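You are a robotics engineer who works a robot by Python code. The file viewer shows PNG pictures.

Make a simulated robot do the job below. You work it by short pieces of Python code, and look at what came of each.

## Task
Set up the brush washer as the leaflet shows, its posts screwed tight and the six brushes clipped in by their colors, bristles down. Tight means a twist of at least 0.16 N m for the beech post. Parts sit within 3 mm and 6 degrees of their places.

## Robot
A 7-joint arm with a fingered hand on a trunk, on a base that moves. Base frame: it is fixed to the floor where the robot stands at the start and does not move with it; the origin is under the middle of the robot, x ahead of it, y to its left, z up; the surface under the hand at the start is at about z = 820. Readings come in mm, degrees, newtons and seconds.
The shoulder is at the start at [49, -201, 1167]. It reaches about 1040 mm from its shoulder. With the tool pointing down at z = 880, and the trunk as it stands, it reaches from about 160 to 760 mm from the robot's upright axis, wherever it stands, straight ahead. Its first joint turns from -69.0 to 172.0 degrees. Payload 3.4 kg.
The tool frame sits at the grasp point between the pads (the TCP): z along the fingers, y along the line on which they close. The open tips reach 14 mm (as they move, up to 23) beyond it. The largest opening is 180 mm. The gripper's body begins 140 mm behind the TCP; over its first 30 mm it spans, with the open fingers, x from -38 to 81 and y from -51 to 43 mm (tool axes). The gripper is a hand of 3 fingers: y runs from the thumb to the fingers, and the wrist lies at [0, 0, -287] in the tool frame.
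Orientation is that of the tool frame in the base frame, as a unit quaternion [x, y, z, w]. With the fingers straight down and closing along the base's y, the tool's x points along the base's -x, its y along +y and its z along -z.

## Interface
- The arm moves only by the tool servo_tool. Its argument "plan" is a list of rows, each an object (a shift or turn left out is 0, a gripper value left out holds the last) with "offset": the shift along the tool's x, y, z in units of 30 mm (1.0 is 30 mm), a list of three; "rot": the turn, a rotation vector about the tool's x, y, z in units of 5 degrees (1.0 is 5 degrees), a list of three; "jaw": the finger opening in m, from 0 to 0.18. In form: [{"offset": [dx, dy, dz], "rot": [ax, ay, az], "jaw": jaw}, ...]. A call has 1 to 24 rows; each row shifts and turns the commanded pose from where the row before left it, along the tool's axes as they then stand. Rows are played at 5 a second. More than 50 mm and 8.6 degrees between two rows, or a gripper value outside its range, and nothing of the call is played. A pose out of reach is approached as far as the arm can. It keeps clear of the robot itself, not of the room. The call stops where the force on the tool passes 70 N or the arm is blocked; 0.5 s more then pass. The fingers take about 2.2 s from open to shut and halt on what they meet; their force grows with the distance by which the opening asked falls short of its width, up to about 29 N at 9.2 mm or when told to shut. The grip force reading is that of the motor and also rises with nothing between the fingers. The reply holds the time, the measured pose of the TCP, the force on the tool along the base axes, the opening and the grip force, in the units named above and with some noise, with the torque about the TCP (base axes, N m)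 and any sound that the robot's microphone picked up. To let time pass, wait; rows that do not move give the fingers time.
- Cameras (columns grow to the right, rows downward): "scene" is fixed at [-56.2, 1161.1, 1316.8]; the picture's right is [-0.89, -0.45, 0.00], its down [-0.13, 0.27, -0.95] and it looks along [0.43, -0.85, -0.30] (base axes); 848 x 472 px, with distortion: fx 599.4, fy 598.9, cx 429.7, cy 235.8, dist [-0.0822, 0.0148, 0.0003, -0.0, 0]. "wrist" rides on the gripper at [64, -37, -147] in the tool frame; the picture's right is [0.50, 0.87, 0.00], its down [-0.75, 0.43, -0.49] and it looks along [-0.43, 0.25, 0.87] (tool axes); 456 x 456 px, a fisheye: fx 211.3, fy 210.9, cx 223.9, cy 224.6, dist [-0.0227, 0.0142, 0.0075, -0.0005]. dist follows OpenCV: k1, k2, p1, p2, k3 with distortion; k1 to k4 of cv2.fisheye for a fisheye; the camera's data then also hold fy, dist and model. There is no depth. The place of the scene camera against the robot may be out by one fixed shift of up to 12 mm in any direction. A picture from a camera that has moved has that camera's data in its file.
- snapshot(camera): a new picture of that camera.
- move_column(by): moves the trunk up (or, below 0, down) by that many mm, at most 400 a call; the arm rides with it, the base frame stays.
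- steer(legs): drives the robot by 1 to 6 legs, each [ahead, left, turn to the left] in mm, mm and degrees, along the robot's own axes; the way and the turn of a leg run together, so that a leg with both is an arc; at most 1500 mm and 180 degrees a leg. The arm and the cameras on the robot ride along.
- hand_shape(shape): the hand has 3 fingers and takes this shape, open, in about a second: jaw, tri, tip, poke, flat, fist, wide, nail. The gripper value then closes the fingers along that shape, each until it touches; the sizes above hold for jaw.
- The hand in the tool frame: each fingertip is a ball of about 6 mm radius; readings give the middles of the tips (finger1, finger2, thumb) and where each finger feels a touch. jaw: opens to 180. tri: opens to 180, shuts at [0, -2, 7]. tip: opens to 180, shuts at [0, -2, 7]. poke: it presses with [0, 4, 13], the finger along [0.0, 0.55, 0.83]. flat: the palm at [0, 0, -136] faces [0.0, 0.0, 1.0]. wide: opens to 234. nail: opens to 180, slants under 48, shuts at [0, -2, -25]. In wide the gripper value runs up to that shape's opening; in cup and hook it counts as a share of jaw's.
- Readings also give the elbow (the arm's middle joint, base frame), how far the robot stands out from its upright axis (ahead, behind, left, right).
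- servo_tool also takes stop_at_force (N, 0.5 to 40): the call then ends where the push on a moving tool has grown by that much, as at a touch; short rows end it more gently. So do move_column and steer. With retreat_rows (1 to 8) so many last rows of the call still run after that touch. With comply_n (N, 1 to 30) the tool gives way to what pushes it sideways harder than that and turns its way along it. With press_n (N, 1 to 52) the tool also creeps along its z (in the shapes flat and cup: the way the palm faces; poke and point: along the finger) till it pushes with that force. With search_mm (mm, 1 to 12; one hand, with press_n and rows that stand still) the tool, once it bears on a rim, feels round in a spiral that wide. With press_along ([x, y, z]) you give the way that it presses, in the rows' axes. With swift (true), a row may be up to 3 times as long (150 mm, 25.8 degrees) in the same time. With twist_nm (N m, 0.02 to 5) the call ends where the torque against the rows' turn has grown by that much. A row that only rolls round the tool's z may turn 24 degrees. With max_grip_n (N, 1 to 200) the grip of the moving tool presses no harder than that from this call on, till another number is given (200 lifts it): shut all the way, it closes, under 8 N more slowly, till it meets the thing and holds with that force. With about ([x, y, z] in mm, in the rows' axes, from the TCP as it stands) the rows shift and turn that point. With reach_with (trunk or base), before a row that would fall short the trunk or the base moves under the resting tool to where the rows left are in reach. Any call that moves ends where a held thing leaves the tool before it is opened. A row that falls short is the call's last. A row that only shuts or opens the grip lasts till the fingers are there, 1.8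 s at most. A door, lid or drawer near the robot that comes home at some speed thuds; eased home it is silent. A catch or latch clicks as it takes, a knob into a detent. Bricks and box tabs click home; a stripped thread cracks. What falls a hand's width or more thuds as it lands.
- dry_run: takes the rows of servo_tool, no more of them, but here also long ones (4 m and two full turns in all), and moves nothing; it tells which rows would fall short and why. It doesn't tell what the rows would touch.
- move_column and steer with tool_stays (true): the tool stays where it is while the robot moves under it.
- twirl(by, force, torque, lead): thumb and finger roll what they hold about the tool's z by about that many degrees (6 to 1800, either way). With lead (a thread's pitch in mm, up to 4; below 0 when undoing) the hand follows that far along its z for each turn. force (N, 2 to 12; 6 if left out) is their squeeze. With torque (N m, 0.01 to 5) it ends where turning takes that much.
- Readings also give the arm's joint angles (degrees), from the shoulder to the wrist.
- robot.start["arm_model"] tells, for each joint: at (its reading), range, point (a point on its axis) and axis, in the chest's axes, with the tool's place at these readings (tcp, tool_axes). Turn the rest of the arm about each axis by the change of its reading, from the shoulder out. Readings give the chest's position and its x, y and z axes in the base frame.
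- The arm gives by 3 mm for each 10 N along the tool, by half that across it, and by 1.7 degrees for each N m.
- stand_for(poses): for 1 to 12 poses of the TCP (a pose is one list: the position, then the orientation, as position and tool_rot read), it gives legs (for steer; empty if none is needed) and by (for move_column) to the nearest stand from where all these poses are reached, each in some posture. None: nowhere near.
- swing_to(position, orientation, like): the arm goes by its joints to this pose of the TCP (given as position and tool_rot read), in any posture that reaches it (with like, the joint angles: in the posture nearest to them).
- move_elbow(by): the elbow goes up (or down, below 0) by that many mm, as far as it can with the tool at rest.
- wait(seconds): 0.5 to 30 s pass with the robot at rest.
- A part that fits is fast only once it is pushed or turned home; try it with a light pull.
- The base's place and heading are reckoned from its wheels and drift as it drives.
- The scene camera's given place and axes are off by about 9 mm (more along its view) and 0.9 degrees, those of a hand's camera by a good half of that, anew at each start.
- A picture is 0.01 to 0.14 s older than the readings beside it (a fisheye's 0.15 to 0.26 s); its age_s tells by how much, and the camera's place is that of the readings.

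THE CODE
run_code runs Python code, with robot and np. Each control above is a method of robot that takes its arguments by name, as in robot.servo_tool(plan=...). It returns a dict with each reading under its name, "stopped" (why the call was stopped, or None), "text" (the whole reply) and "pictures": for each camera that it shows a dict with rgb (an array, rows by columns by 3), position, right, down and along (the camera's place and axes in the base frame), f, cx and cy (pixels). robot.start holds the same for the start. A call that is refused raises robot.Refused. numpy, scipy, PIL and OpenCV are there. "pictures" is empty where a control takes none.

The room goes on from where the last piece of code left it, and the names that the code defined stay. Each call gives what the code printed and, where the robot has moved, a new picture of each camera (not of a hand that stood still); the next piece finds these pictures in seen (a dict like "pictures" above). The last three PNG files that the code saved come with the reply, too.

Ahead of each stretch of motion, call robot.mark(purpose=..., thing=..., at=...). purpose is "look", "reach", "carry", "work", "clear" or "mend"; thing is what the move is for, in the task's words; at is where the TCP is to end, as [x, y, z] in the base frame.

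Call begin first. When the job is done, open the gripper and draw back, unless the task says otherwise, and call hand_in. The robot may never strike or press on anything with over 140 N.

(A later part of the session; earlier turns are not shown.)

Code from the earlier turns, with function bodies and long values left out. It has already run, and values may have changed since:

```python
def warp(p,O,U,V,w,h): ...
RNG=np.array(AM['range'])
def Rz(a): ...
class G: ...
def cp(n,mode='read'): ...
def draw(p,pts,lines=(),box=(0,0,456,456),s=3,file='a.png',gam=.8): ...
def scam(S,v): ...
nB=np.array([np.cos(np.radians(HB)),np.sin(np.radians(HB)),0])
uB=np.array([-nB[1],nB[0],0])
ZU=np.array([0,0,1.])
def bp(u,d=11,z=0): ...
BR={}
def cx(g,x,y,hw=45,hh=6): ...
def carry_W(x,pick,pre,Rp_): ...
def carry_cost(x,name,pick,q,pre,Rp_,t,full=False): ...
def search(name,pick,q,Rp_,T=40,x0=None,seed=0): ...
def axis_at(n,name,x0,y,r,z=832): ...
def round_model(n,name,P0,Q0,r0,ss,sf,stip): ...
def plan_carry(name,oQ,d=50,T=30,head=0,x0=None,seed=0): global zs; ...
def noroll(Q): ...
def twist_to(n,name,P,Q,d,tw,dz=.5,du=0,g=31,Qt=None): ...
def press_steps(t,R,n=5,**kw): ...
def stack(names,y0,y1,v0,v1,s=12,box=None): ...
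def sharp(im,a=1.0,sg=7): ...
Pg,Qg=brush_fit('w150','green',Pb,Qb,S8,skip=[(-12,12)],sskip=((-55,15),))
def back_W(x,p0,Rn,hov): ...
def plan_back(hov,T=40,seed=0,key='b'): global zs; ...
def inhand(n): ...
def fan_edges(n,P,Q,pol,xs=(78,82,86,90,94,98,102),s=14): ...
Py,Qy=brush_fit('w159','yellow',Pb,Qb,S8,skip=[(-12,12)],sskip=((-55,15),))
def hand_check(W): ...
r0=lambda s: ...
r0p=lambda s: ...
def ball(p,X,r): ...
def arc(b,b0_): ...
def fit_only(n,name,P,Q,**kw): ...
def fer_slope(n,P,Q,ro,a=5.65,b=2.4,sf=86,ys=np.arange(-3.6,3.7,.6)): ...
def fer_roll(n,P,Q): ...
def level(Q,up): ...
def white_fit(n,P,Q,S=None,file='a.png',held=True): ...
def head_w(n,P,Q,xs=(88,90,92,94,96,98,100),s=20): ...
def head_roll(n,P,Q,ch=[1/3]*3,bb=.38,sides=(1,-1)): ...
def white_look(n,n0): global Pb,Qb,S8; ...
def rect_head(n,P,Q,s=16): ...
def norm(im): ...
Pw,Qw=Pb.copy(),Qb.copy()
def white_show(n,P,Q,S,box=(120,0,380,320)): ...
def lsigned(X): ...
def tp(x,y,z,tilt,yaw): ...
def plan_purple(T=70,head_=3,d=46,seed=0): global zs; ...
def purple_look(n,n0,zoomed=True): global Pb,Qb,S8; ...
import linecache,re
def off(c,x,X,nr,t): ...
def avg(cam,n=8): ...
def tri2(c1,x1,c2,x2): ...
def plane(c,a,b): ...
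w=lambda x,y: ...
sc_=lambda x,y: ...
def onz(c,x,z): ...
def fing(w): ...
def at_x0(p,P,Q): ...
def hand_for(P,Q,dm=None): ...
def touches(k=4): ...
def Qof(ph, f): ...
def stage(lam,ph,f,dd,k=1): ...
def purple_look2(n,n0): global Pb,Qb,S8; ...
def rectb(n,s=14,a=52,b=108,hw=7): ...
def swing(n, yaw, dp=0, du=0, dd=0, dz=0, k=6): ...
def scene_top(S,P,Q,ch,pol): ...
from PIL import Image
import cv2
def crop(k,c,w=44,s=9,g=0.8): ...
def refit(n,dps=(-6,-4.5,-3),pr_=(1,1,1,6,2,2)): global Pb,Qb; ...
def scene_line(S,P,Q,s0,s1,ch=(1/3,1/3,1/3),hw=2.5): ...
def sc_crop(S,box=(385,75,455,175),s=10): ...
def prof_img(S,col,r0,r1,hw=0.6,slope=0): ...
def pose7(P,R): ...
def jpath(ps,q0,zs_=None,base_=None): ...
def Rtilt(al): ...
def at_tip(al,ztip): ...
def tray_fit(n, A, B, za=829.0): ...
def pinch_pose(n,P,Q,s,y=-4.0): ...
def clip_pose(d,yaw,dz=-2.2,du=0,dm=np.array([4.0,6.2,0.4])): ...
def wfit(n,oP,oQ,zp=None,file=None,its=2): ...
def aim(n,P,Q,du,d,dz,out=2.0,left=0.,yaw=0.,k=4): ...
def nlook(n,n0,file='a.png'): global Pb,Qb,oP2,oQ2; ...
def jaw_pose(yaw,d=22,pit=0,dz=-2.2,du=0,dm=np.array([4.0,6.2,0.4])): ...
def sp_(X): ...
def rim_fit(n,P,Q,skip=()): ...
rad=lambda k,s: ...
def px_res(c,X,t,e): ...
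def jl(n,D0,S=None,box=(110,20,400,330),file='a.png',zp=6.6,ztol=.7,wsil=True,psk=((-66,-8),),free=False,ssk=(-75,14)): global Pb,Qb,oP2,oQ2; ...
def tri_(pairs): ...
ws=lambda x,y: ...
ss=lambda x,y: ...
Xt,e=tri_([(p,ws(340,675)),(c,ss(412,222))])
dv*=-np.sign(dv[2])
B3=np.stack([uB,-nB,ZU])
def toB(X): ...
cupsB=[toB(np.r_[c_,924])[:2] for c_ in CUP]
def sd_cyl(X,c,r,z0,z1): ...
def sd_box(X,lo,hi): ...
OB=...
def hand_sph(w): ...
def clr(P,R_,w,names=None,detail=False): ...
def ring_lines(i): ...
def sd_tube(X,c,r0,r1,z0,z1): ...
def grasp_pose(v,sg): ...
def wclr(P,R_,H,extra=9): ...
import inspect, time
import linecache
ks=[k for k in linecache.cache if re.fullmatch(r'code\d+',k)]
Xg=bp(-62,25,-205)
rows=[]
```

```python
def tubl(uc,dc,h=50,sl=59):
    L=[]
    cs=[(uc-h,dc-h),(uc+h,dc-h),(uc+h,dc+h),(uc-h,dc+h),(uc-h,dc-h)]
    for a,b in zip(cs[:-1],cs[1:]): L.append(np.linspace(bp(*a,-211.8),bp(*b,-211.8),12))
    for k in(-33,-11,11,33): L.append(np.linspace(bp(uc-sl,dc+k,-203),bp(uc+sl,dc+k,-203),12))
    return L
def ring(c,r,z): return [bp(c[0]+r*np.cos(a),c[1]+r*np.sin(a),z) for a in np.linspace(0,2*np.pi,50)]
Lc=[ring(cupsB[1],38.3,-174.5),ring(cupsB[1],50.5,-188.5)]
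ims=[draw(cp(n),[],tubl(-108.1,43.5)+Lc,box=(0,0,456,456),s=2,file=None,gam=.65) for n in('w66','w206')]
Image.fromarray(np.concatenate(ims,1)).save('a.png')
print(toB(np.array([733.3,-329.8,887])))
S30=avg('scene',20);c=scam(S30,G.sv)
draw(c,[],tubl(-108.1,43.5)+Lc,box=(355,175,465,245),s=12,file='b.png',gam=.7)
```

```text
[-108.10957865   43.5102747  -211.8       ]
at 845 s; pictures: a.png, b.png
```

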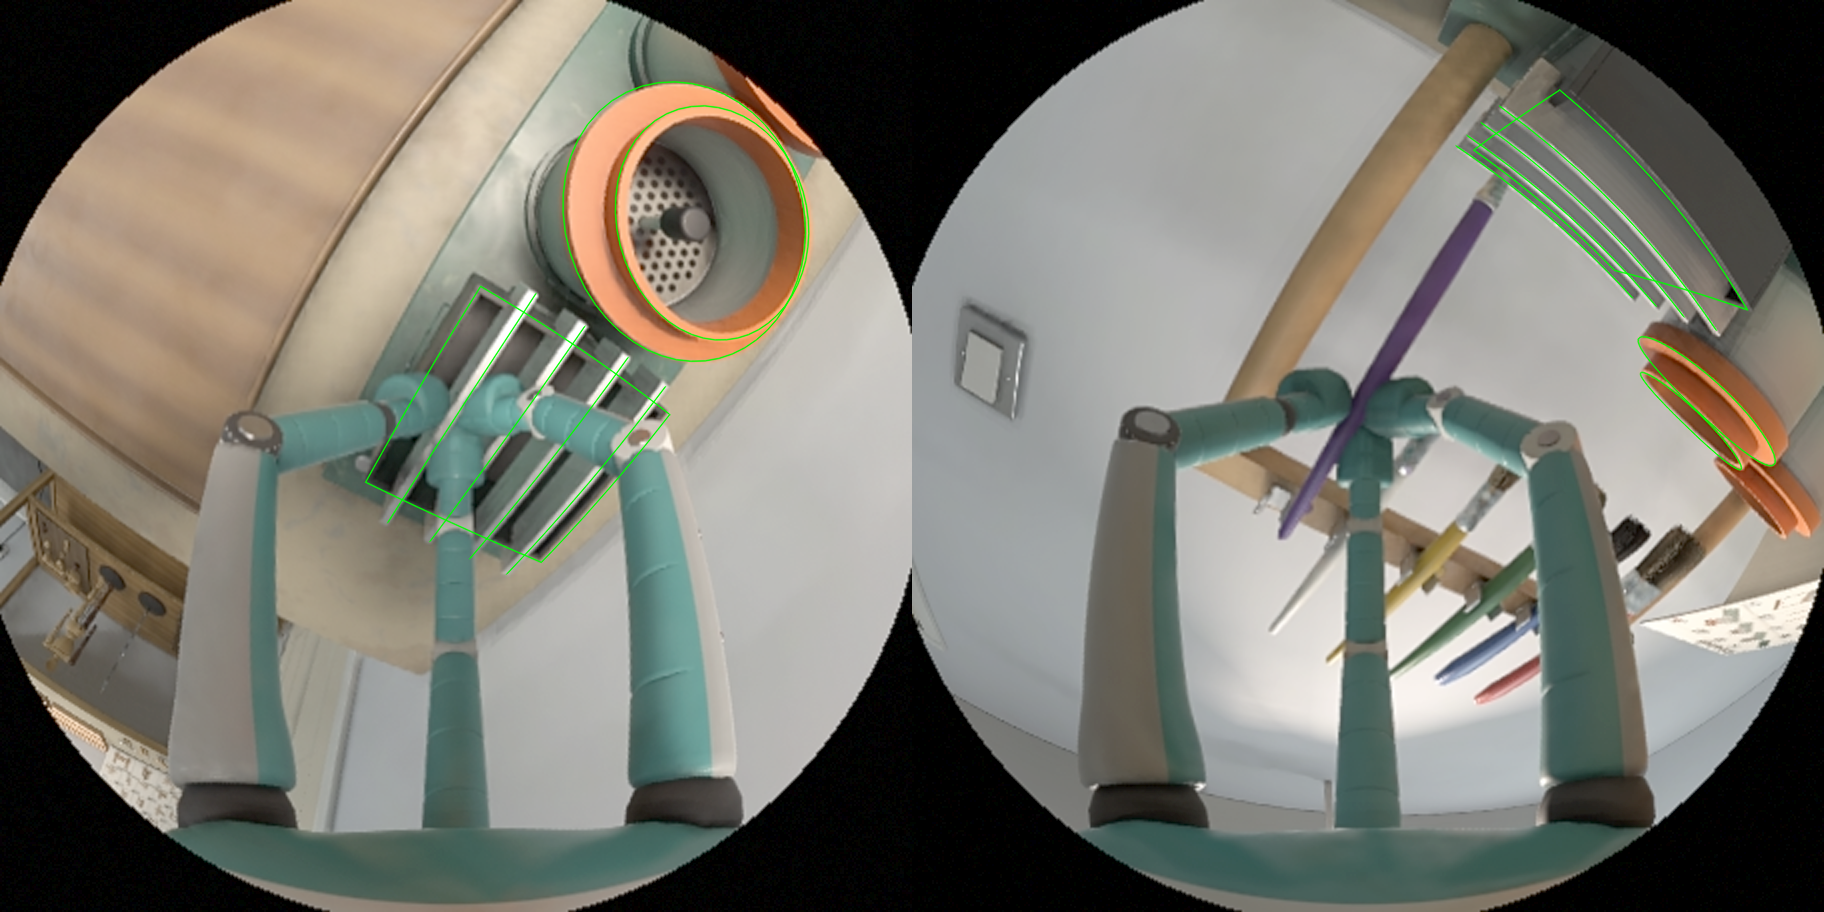

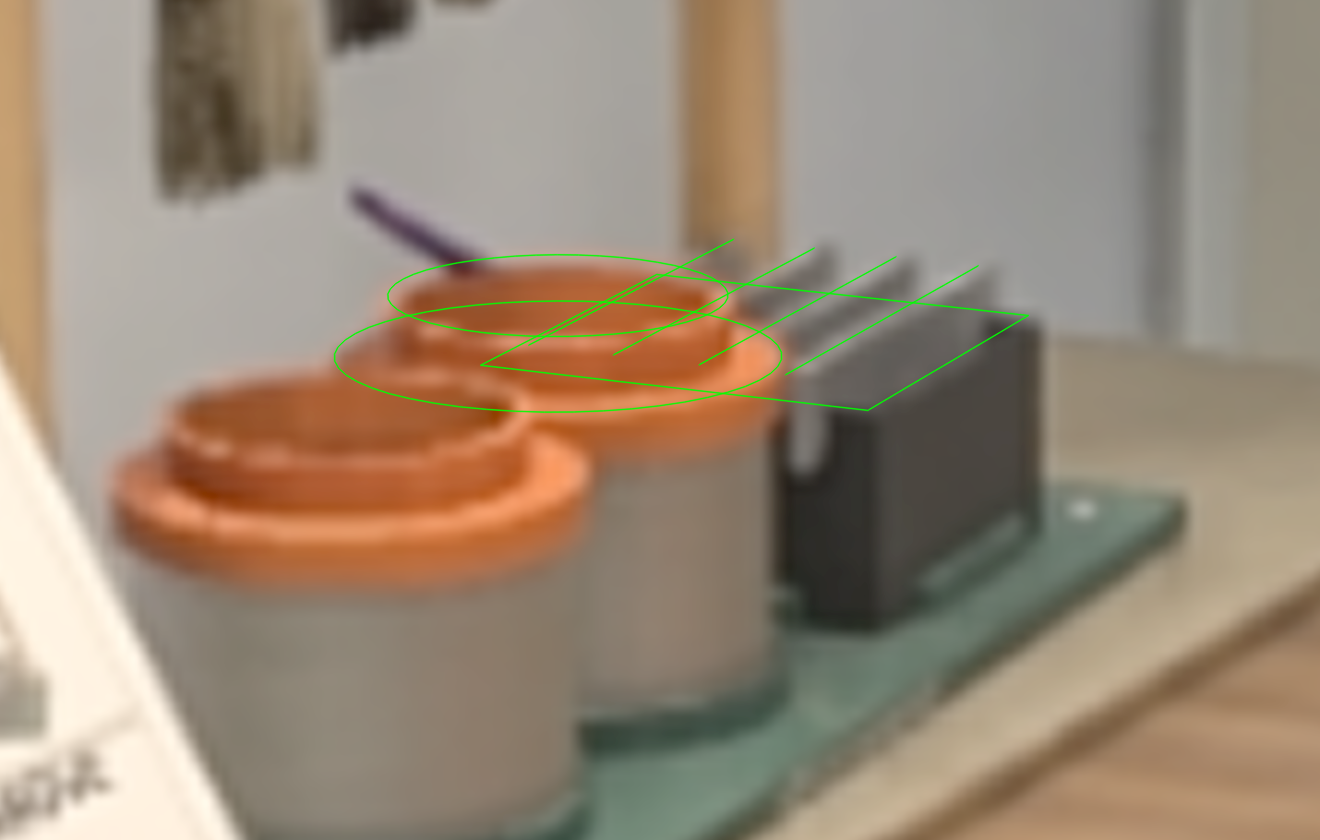

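```python
TU,TD=-108.1,43.5
def sd_tub(X):
    walls=np.minimum.reduce([sd_box(X,(TU-50,TD-50,-266),(TU+50,TD-47,-211.8)),sd_box(X,(TU-50,TD+47,-266),(TU+50,TD+50,-211.8)),sd_box(X,(TU+47,TD-50,-266),(TU+50,TD+50,-211.8)),sd_box(X,(TU-50,TD-50,-266),(TU-47,TD+50,-211.8))])
    return np.minimum.reduce([walls]+[sd_box(X,(TU-59,TD+k-2,-227.5),(TU+59,TD+k+2,-203)) for k in(-33,-11,11,33)])
OB['tub']=sd_tub
def circ(c,X,r,n=24):
    v=X-np.array(c['position']);v/=np.linalg.norm(v);a=np.cross(v,[.3,.5,.8]);a/=np.linalg.norm(a);b=np.cross(v,a)
    return [X+r*(a*np.cos(t)+b*np.sin(t)) for t in np.linspace(0,2*np.pi,n)]
p=cp('w252');H=hand_sph(27.2);H=H[:-7]
draw(p,[],[circ(p,p['P']+p['R']@h[:3],h[3]) for h in H],box=(60,150,400,430),s=4,file='a.png',gam=.7)
draw(c,[],[circ(c,p['P']+p['R']@h[:3],h[3]) for h in hand_sph(27.2)],box=(400,80,500,150),s=14,file='b.png',gam=.7)
print({k:(v[0].round(1)) for k,v in G.fin.items()})
for nm in('yellow','green','white'):
    print(nm,{k:(np.round(v,1).tolist() if k in('s','a','b','fer','L') else '') for k,v in BR[nm].items()})
```

```text
{'red': array([ 737.5,  -95.3, 1100.3]), 'blue': array([ 742.1, -160.4, 1100.6])}
yellow {'L': 226, 's': [-112.5, -110.0, -105.0, -98.0, -84.0, -70.0, -56.0, -42.0, -28.0, -14.0, 0.0, 14.0, 28.0, 42.0, 44.6, 74.5], 'a': [1.2, 2.4, 3.0, 3.4, 3.9, 4.5, 5.0, 5.4, 5.7, 6.0, 6.1, 6.3, 6.1, 5.8, 5.7, 7.6], 'b': [1.2, 2.4, 3.0, 3.4, 3.9, 4.5, 5.0, 5.4, 5.7, 6.0, 6.1, 6.3, 6.1, 5.8, 5.7, 2.5], 'fer': [44.6, 74.5], 'ch': '', 'use': '', 'usef': '', 'rbot': ''}
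green {'L': 222, 's': [-110.8, -107.0, -100.0, -90.0, -80.0, -70.0, -60.0, -50.0, -40.0, -30.0, -20.0, -10.0, 0.0, 10.0, 20.0, 30.0, 40.0, 48.0, 52.0, 82.0], 'a': [1.5, 3.4, 4.1, 4.5, 4.9, 5.3, 5.8, 6.2, 6.6, 7.0, 7.2, 7.5, 7.7, 7.9, 8.0, 7.9, 7.5, 7.2, 7.3, 8.8], 'b': [1.5, 3.4, 4.1, 4.5, 4.9, 5.3, 5.8, 6.2, 6.6, 7.0, 7.2, 7.5, 7.7, 7.9, 8.0, 7.9, 7.5, 7.2, 7.3, 8.8], 'fer': [51.1, 81.3], 'ch': '', 'use': '', 'usef': '', 'rbot': ''}
white {'L': 217, 's': [-109.0, -106.0, -101.0, -93.0, -79.0, -65.0, -51.0, -37.0, -23.0, -9.0, 5.0, 19.0, 26.0, 40.0, 54.0, 56.3, 86.0], 'a': [1.2, 2.4, 3.0, 3.2, 3.6, 4.0, 4.4, 4.7, 5.0, 5.3, 5.5, 5.8, 5.7, 5.3, 5.1, 5.1, 5.6], 'b': [1.2, 2.4, 3.0, 3.2, 3.6, 4.0, 4.4, 4.7, 5.0, 5.3, 5.5, 5.8, 5.7, 5.3, 5.1, 5.1, 2.4], 'fer': [56.3, 86.0], 'ch': '', 'use': '', 'usef': '', 'rbot': ''}
at 845 s; pictures: a.png, b.png
```

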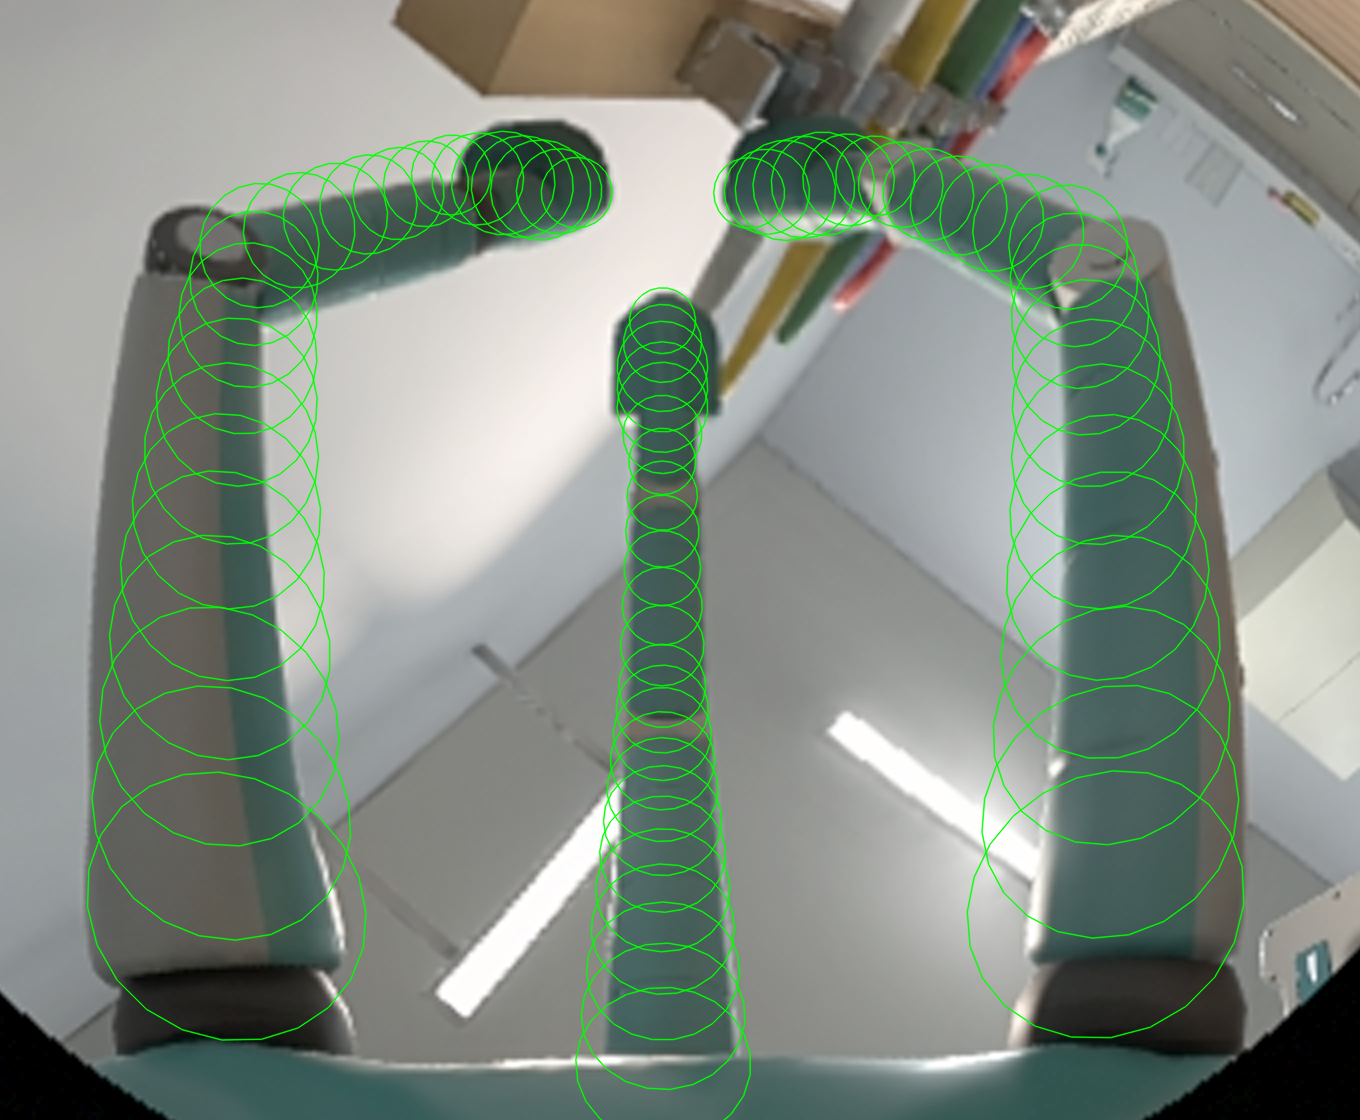

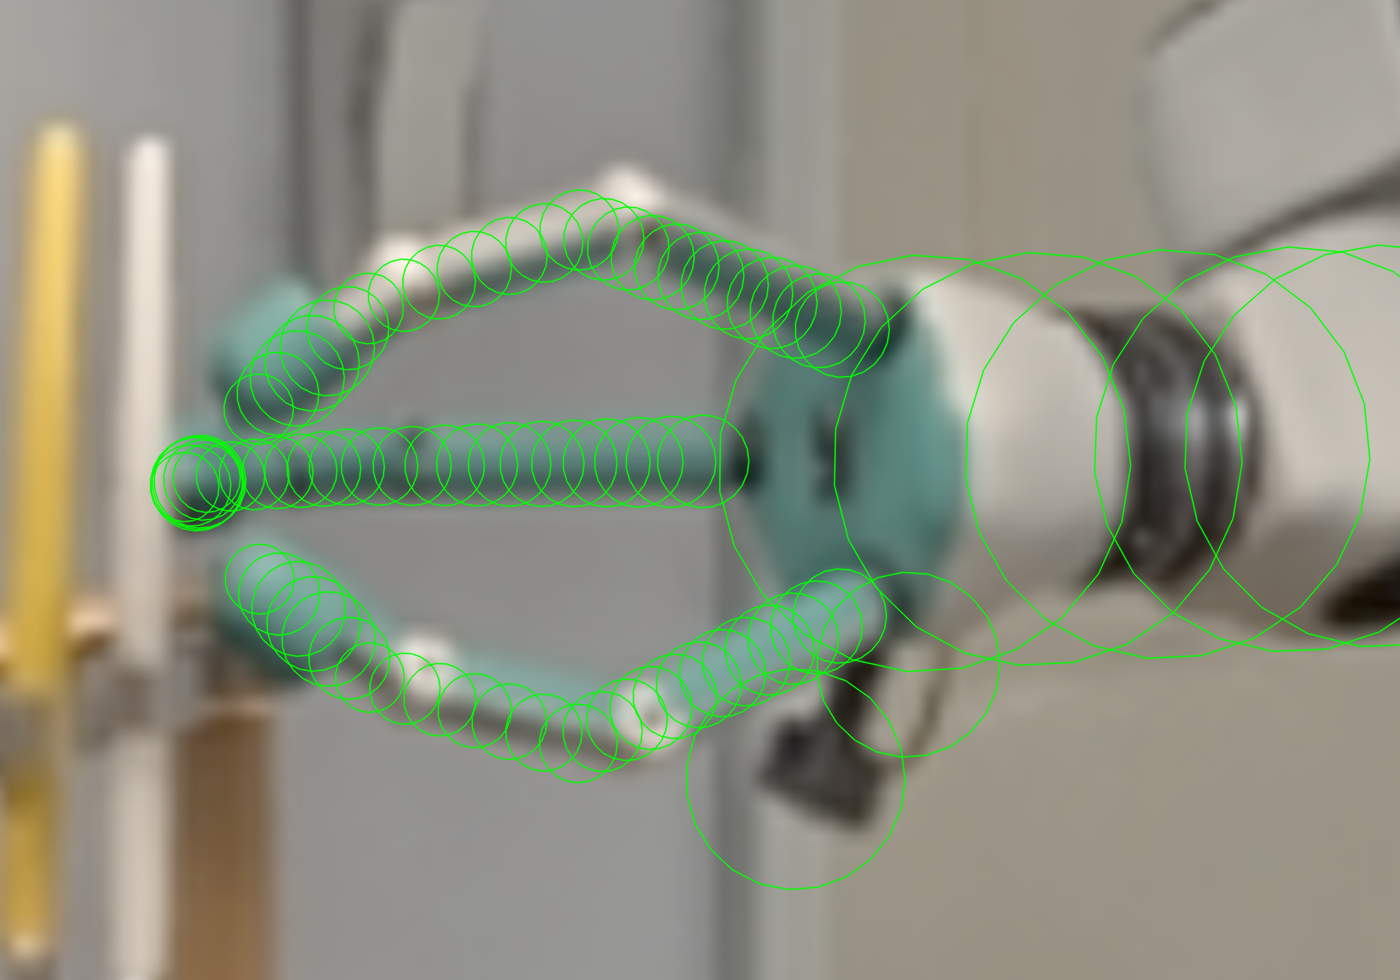

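```python
def dig_ortho(n,a,offs=0,s=6):
    p=cp(n);R=p['R'];e=np.array([a[0],a[1],0.]);nn=np.array([-a[1],a[0],0.]);nn*=np.sign(nn@[64,-37,0])
    im=warp(p,p['P']+R@(e*0+nn*offs+[0,0,30]),R@e/s,-R[:,2]/s,95*s,150*s).astype(np.uint8)
    im=(255*(im/255.)**.65).astype(np.uint8).copy();ov=im.copy()
    for x in range(0,95,10): cv2.line(ov,(x*s,0),(x*s,im.shape[0]),(0,255,255),1);[cv2.putText(k,str(x),(x*s+2,12),0,.4,(255,255,0),1) for k in(im,ov)]
    for z in range(30,-120,-10): cv2.line(ov,(0,(30-z)*s),(im.shape[1],(30-z)*s),(0,255,255),1);[cv2.putText(k,str(z),(2,(30-z)*s-2),0,.4,(255,255,0),1) for k in(im,ov)]
    return cv2.addWeighted(im,.7,ov,.3,0)
Image.fromarray(np.concatenate([dig_ortho('w252',(0,-1)),dig_ortho('w252',(0,-1),6),dig_ortho('w252',(.866,.5))],1)).save('a.png')
# scene view rectified in the plane of finger 2
p=cp('w252');R=p['R'];s=6
ims=[]
for a in((-.866,.5),(.866,.5)):
    e=np.array([a[0],a[1],0.])
    im=warp(c,p['P']+R@[0,0,30],R@e/s,-R[:,2]/s,95*s,190*s).astype(np.uint8).copy();ov=im.copy()
    for x in range(0,95,10): cv2.line(ov,(x*s,0),(x*s,im.shape[0]),(0,255,255),1);[cv2.putText(k,str(x),(x*s+2,12),0,.4,(255,255,0),1) for k in(im,ov)]
    for z in range(30,-160,-10): cv2.line(ov,(0,(30-z)*s),(im.shape[1],(30-z)*s),(0,255,255),1);[cv2.putText(k,str(z),(2,(30-z)*s-2),0,.4,(255,255,0),1) for k in(im,ov)]
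    ims.append(cv2.addWeighted(im,.7,ov,.3,0))
Image.fromarray(np.concatenate(ims,1)).save('b.png')
```

```text
at 845 s; pictures: a.png, b.png
```

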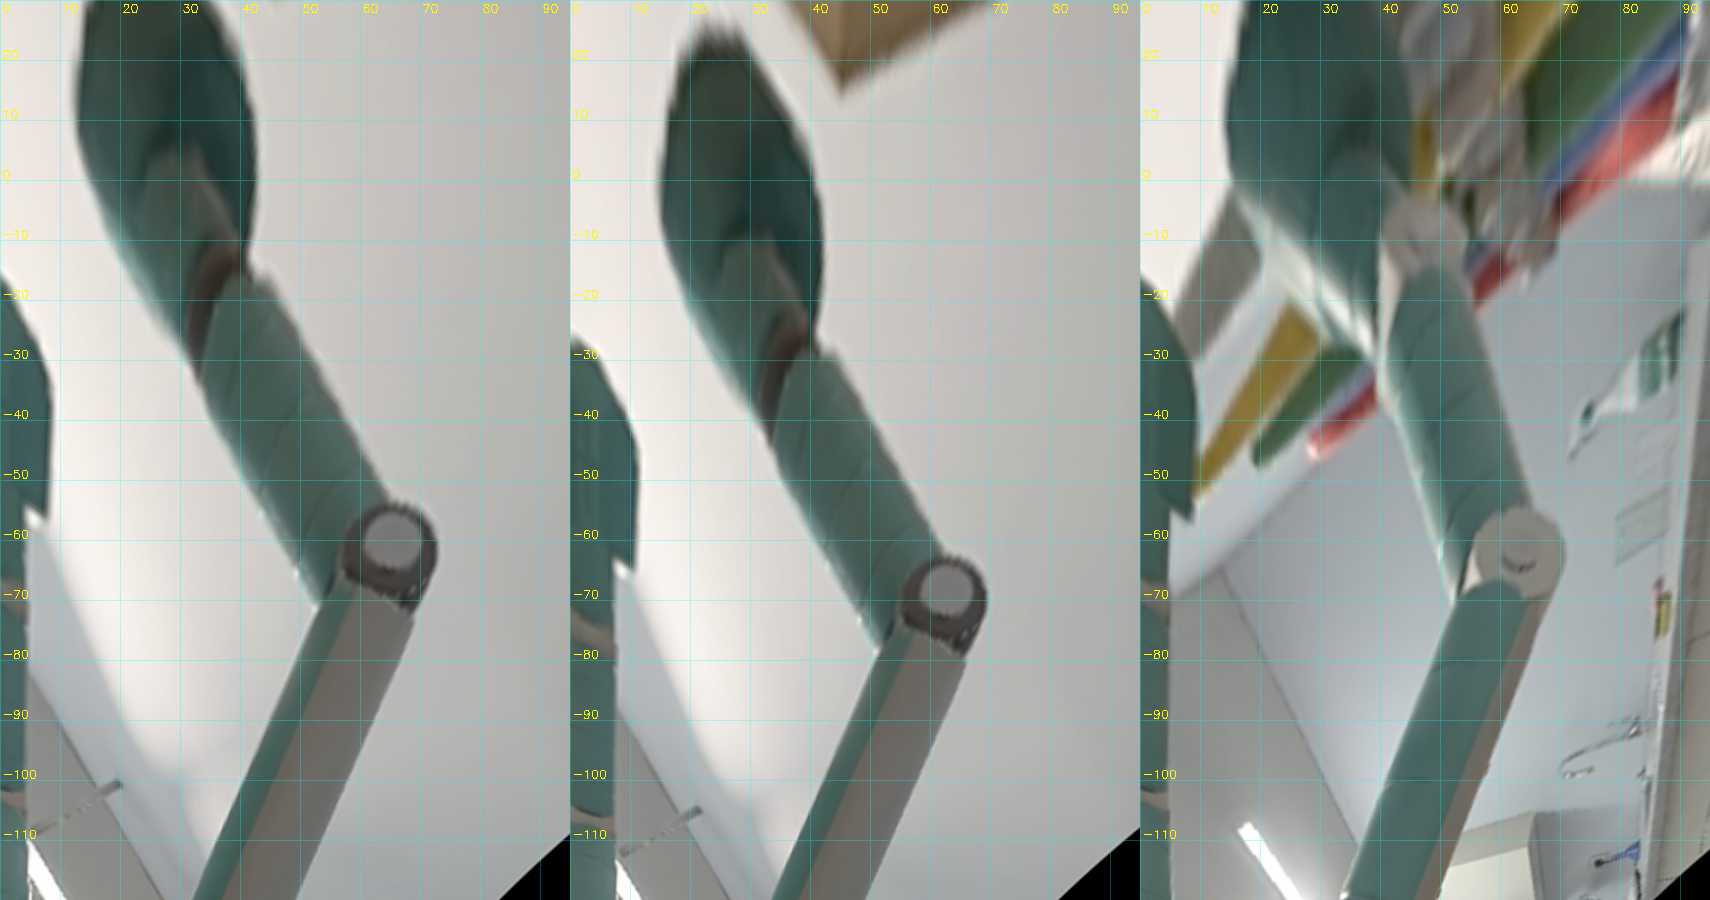

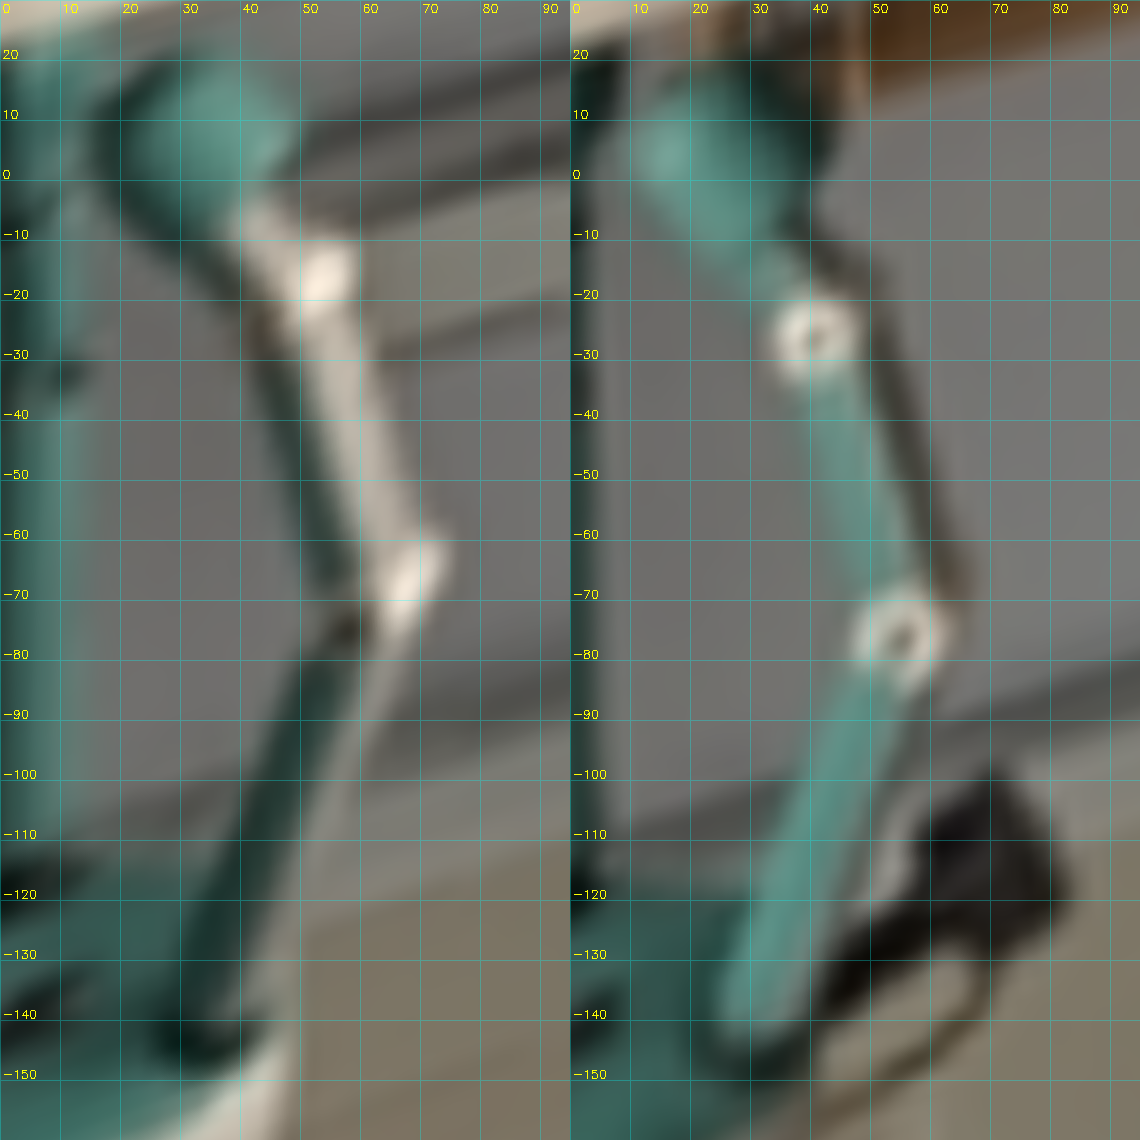

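```python
def hand_sph(w,body=True):
    r_=w/2+6;o=[]
    fi=np.array([[r_,7,6.3],[r_+8,4.5,10.5],[r_+13,-2,10.5],[r_+19,-11,7.5],[r_+26-.15*(r_-19.6),-21,7.5],[.45*r_+51.5,-71,8.5],[32,-143,9]])
    th=np.array([[r_,7,6.3],[r_+6.5,3.5,10.5],[r_+10.5,-4,10.5],[r_+14.5,-15,7.5],[r_+19-.15*(r_-19.6),-27,7.5],[.45*r_+53,-69,8.5],[32,-143,9]])
    for a,ch in(([.866,.5],fi),([-.866,.5],fi),([0,-1],th)):
        for i,k in enumerate((2,2,2,2,8,10)):
            for f in np.arange(k)/k: q_=ch[i]*(1-f)+ch[i+1]*f;o.append([a[0]*q_[0],a[1]*q_[0],q_[1],q_[2]])
    if body: o+=[[0,0,z,44] for z in(-165,-195,-230,-265,-290)]+[[68,-39,-152,18],[45,-26,-175,18]]
    return np.array(o)
p=cp('w252');H=hand_sph(27.2,False)
draw(p,[],[circ(p,p['P']+p['R']@h[:3],h[3]) for h in H if h[2]>-80],box=(80,160,370,340),s=5,file='a.png',gam=.7)
# hanging brushes seen from the front (old pictures) with the boxes of the model
def boxl(lo,hi):
    L=[]
    for i in range(3):
        j,k=[x for x in range(3) if x!=i]
        for a in(lo[j],hi[j]):
            for b in(lo[k],hi[k]):
                A=np.zeros(3);B=np.zeros(3);A[i],B[i]=lo[i],hi[i];A[j]=B[j]=a;A[k]=B[k]=b;L.append(np.linspace(bp(*A),bp(*B),8))
    return L
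ims=[]
for n in('w206','w194','w238'):
    q=cp(n);s=6
    im=warp(q,bp(90,23,-50),-uB/s,-ZU/s,220*s,90*s).astype(np.uint8);im=(255*(im/255.)**.7).astype(np.uint8).copy();ov=im.copy()
    for x in range(90,-130,-10): cv2.line(ov,((90-x)*s,0),((90-x)*s,im.shape[0]),(0,255,255),1);[cv2.putText(k,str(x),((90-x)*s+2,12),0,.4,(255,255,0),1) for k in(im,ov)]
    for z in range(-50,-140,-10): cv2.line(ov,(0,(-50-z)*s),(im.shape[1],(-50-z)*s),(0,255,255),1);[cv2.putText(k,str(z),(2,(-50-z)*s-2),0,.4,(255,255,0),1) for k in(im,ov)]
    ims.append(cv2.addWeighted(im,.7,ov,.3,0))
Image.fromarray(np.concatenate(ims,0)).save('b.png')
print(toB(Py).round(1),(B3@Qy).round(2),toB(Pg).round(1),(B3@Qg).round(2),toB(Pw).round(1),(B3@Qw).round(2))
```

```text
[-48.4  23.8   1.2] [[ 0.    1.   -0.02]
 [-0.06 -0.02 -1.  ]
 [-1.    0.    0.06]] [ 7.8 25.8 -3.1] [[-0.01  1.   -0.04]
 [ 0.01 -0.04 -1.  ]
 [-1.   -0.01 -0.01]] [-100.2   22.3   -0.7] [[-0.01  1.    0.  ]
 [-0.03  0.   -1.  ]
 [-1.   -0.01  0.03]]
at 845 s; pictures: a.png, b.png
```

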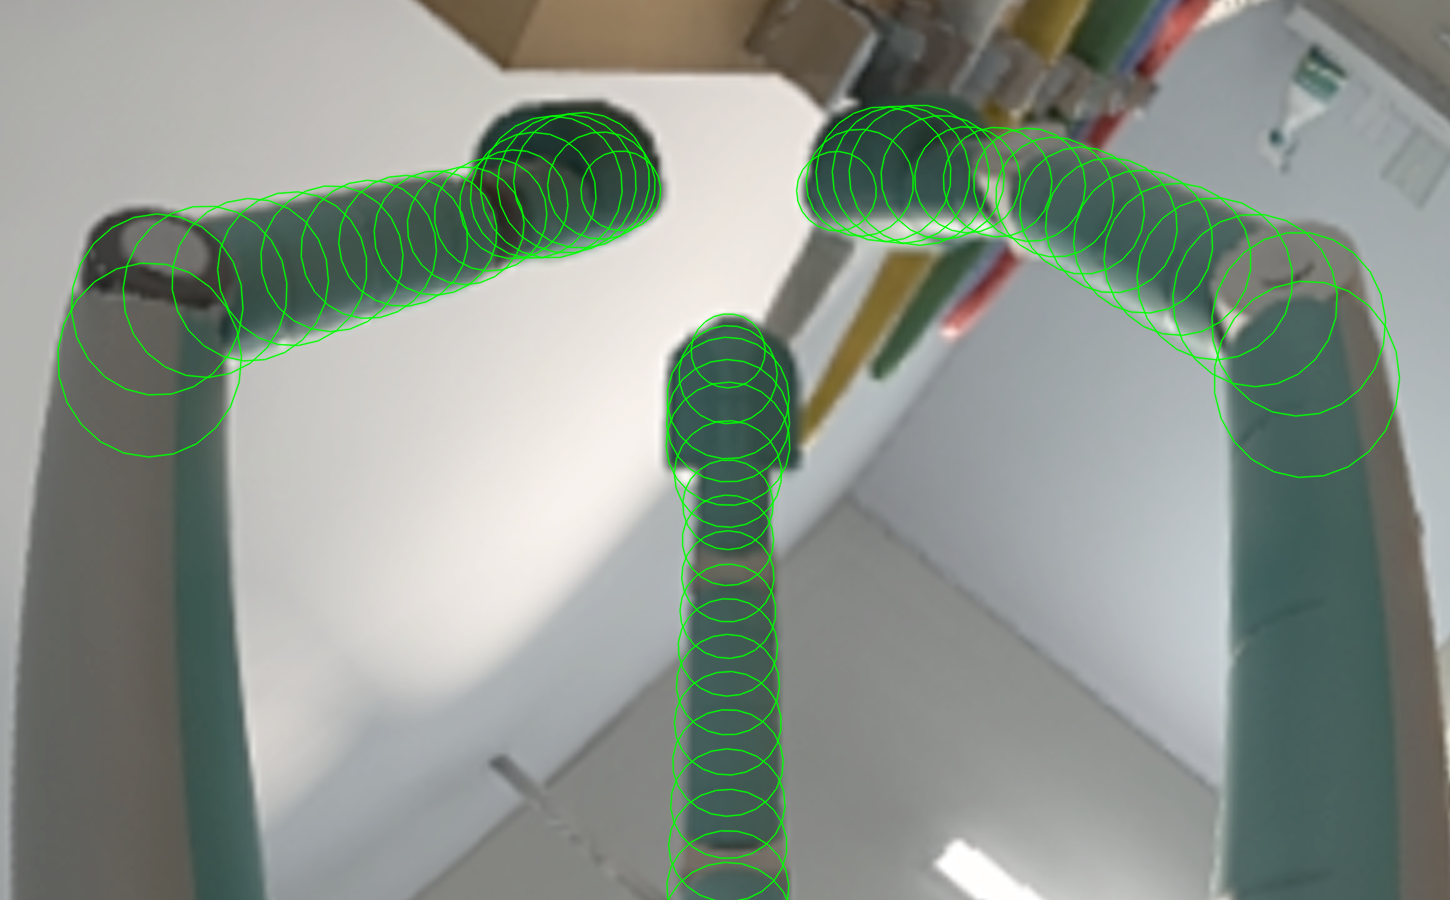

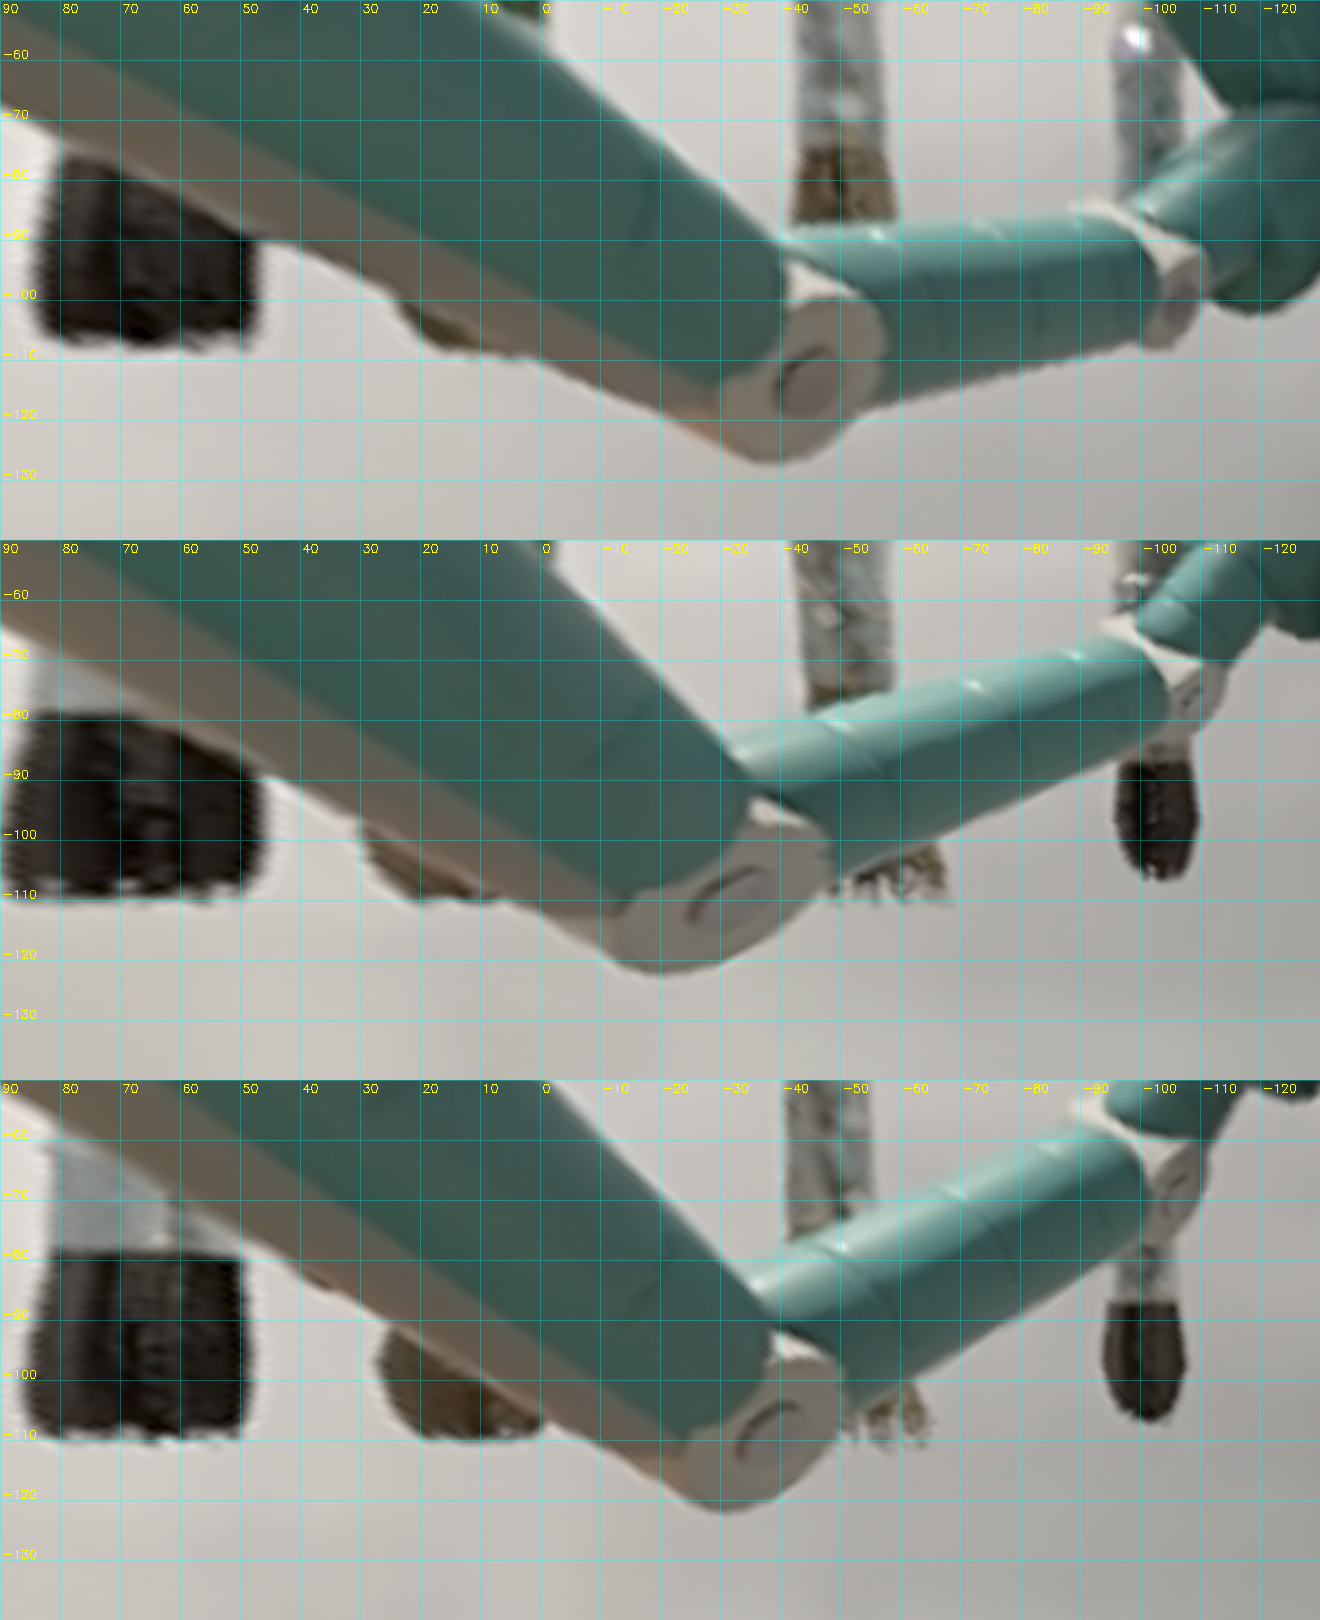

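```python
from scipy.optimize import differential_evolution, minimize
def gpose(v,sg,A,dv_):
    s_,yaw,pit,ro,zo=v;X=A+dv_*(s_+107)
    z=Rz(yaw)@nB*np.cos(np.radians(pit))-ZU*np.sin(np.radians(pit));y=sg*np.cross(z,dv_);y/=np.linalg.norm(y)
    R_=np.stack([np.cross(y,z),y,z],1)@Rz(ro);return X-R_@[0,-yo(s_),zo],R_
def yo(s_): return (6+np.interp(s_,BR['purple']['s'],BR['purple']['a']))/3
def wneed(s_,ro=0,gap=1.0):
    a=np.interp(s_,BR['purple']['s'],BR['purple']['a']);return 2*((2*(6+a+gap))/(1.5*np.cos(np.radians(ro))-.866*abs(np.sin(np.radians(ro))))-6)
def score(v,sg,A,dv_,extra=6,tiltmax=22):
    P,R_=gpose(v,sg,A,dv_);H=hand_sph(wneed(v[0],v[3]))
    tilt=abs(np.degrees(np.arcsin(R_[:,2]@dv_)))
    return -(wclr(P,R_,H,extra))+max(0,tilt-tiltmax)*1.0
def search(A,dv_,sg,b,seed=0,**k):
    res=differential_evolution(lambda v:score(v,sg,A,dv_,**k),b,seed=seed,popsize=10,maxiter=35,tol=1e-3,polish=False)
    P,R_=gpose(res.x,sg,A,dv_);w=wneed(res.x[0],res.x[3])
    print(sg,res.x.round(1),'w',round(w,1),'tilt',round(float(np.degrees(np.arcsin(R_[:,2]@dv_))),1),'score',round(-res.fun,1),clr(P,R_,w,detail=True));return res.x
t0=time.time()
for sg in(1,-1):
    for sb in((-98,-70),(-70,-15)):
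        for yb in((-60,10),(10,50),(50,100)):
            search(Xt,dv,sg,[sb,yb,(-5,85),(-12,12),(7,8.5)])
print(time.time()-t0)
```

```text
1 [-83.1 -13.1  39.1   9.6   8.5] w 18.1 tilt 18.7 score -2.5 {'collarR': -2.5, 'blue': 3.9, 'yellow': 4.6, 'green': 7.5}
1 [-97.7  12.6  53.4  -8.9   8.5] w 16.5 tilt 11.2 score -1.5 {'collarR': -1.5, 'blue': 4.5, 'green': 4.9, 'yellow': 11.2}
1 [-97.9  53.4  47.6  -7.8   8.2] w 16.0 tilt -8.2 score -5.4 {'collarR': -5.4, 'green': 0.6, 'yellow': 0.6, 'white': 1.3}
1 [-52.4   9.8  -1.4  11.9   8.4] w 21.7 tilt -20.7 score -6.1 {'collarR': -6.1, 'tub': -4.6, 'plate': 12.5, 'yellow': 45.3}
1 [-49.4  35.4  51.  -11.7   8.3] w 21.8 tilt 0.0 score -3.9 {'collarR': -3.8, 'tub': -3.3, 'white': 2.1, 'yellow': 2.2}
1 [-17.   76.2  55.8  11.9   8.5] w 23.7 tilt -2.7 score -5.8 {'tub': -5.8, 'collarR': -5.7, 'postR': -5.5, 'beam': -2.4}
-1 [-97.   -9.3  44.5   9.3   8. ] w 16.7 tilt 18.6 score -1.6 {'collarR': -1.5, 'blue': 4.4, 'green': 4.4, 'yellow': 18.1}
-1 [-72.1  24.2  53.7  11.9   8.4] w 20.2 tilt 6.4 score -2.0 {'collarR': -2.0, 'green': 4.0, 'yellow': 4.1, 'white': 16.1}
-1 [-70.5  56.7  43.9  11.8   8.1] w 20.2 tilt -12.5 score -7.3 {'yellow': -1.3, 'collarR': -1.2, 'white': -1.1, 'tub': 11.8}
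-1 [-26.    9.2  -4.4 -10.6   7.2] w 22.6 tilt -21.8 score -2.6 {'collarR': -2.6, 'tub': -2.6, 'plate': 1.2, 'yellow': 49.8}
-1 [-70.   23.5  60.9  12.    8.3] w 20.4 tilt 11.9 score -2.2 {'collarR': -2.1, 'yellow': 3.8, 'green': 4.1, 'white': 7.4}
-1 [-41.7  73.5  42.3   5.4   8.5] w 19.4 tilt -16.1 score -5.1 {'collarR': -5.1, 'tub': -5.1, 'postR': -5.0, 'white': 1.2}
59.25726938247681
at 845 s; pictures: none, as the robot has not moved
```

```python
SS=np.linspace(-105,104,106);RR=np.interp(SS,BR['purple']['s']+[92,107],BR['purple']['a']+[2.2,1.])
def lie(dtip,dtop):
    T=np.array([-154.,dtip,-261.5])
    for el in np.arange(25,50,.1):
        e=np.radians(el);h=214*np.cos(e);dd=dtop-dtip;A=T+[np.sqrt(h*h-dd*dd),dd,214*np.sin(e)]
        X=A+(T-A)/214*(SS[:,None]+107)
        if (OB['collarR'](X)-RR).min()>=0: break
    k=np.argmin(OB['collarR'](X)-RR);tb=(OB['tub'](X[:-3])-RR[:-3])
    print('lie top',A.round(1),'el',round(el,1),'rests at s',SS[k].round(),X[k].round(1),'tub clr',tb.min().round(1),SS[np.argmin(tb)].round())
    return bp(*A),B3.T@(T-A)/214
for dtip,dtop in((42,-1),(36,8),(30,15),(22,26),(14,36),(8,44)):
    A,d_=lie(dtip,dtop)
    if dtop>10:
        for sg in(1,-1): search(A,d_,sg,[(-98,-35),(-40,60),(0,80),(-10,10),(7,8.)])
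```

```text
lie top [  22.3   -1.  -148.1] el 32.0 rests at s -37.0 [ -35.1   13.  -185. ] tub clr -3.5 44.0
lie top [  22.     8.  -143.1] el 33.6 rests at s -55.0 [ -20.5   14.8 -171.7] tub clr -2.3 46.0
lie top [  21.5   15.  -140. ] el 34.6 rests at s -51.0 [ -24.2   18.9 -171.6] tub clr -0.1 48.0
1 [-80.   16.9  63.5  -9.1   7.4] w 18.2 tilt 21.8 score 1.8 {'collarR': 3.6, 'yellow': 7.8, 'green': 7.8, 'white': 12.9}
-1 [-61.9  28.4  24.9   9.8   7.7] w 20.0 tilt -9.8 score 0.4 {'collarR': 0.5, 'green': 6.4, 'yellow': 6.5, 'tub': 21.5}
lie top [  20.    26.  -136.9] el 35.6 rests at s -47.0 [ -28.6   24.9 -171.7] tub clr 1.8 6.0
1 [-80.8   2.6  40.7   8.9   8. ] w 18.0 tilt 21.4 score 2.5 {'collarR': 2.5, 'green': 8.5, 'yellow': 8.5, 'blue': 16.3}
-1 [-64.7  37.2  21.7   9.3   7.9] w 19.5 tilt -13.2 score 2.0 {'collarR': 2.0, 'yellow': 8.0, 'green': 8.0, 'tub': 25.0}
lie top [  17.9   36.  -136. ] el 35.9 rests at s -47.0 [ -30.    29.9 -171. ] tub clr 1.4 6.0
1 [-85.3  16.5  39.6   9.8   7.7] w 18.1 tilt 15.9 score 3.6 {'collarR': 3.6, 'green': 9.6, 'yellow': 9.7, 'blue': 25.1}
-1 [-66.8  45.4  21.6   9.8   8. ] w 19.6 tilt -14.4 score 3.0 {'collarR': 3.0, 'green': 9.1, 'yellow': 9.6, 'tub': 26.8}
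lie top [  15.6   44.  -136. ] el 35.9 rests at s -47.0 [ -31.8   34.  -171. ] tub clr 0.4 50.0
1 [-88.8  27.9  39.    9.8   7.7] w 17.7 tilt 11.4 score 2.9 {'collarR': 3.1, 'green': 8.9, 'yellow': 9.3, 'blue': 30.2}
-1 [-71.9  56.9  19.3   3.    7.8] w 16.6 tilt -20.2 score 2.1 {'collarR': 2.1, 'green': 8.1, 'yellow': 16.1, 'tub': 32.2}
at 845 s; pictures: none, as the robot has not moved
```

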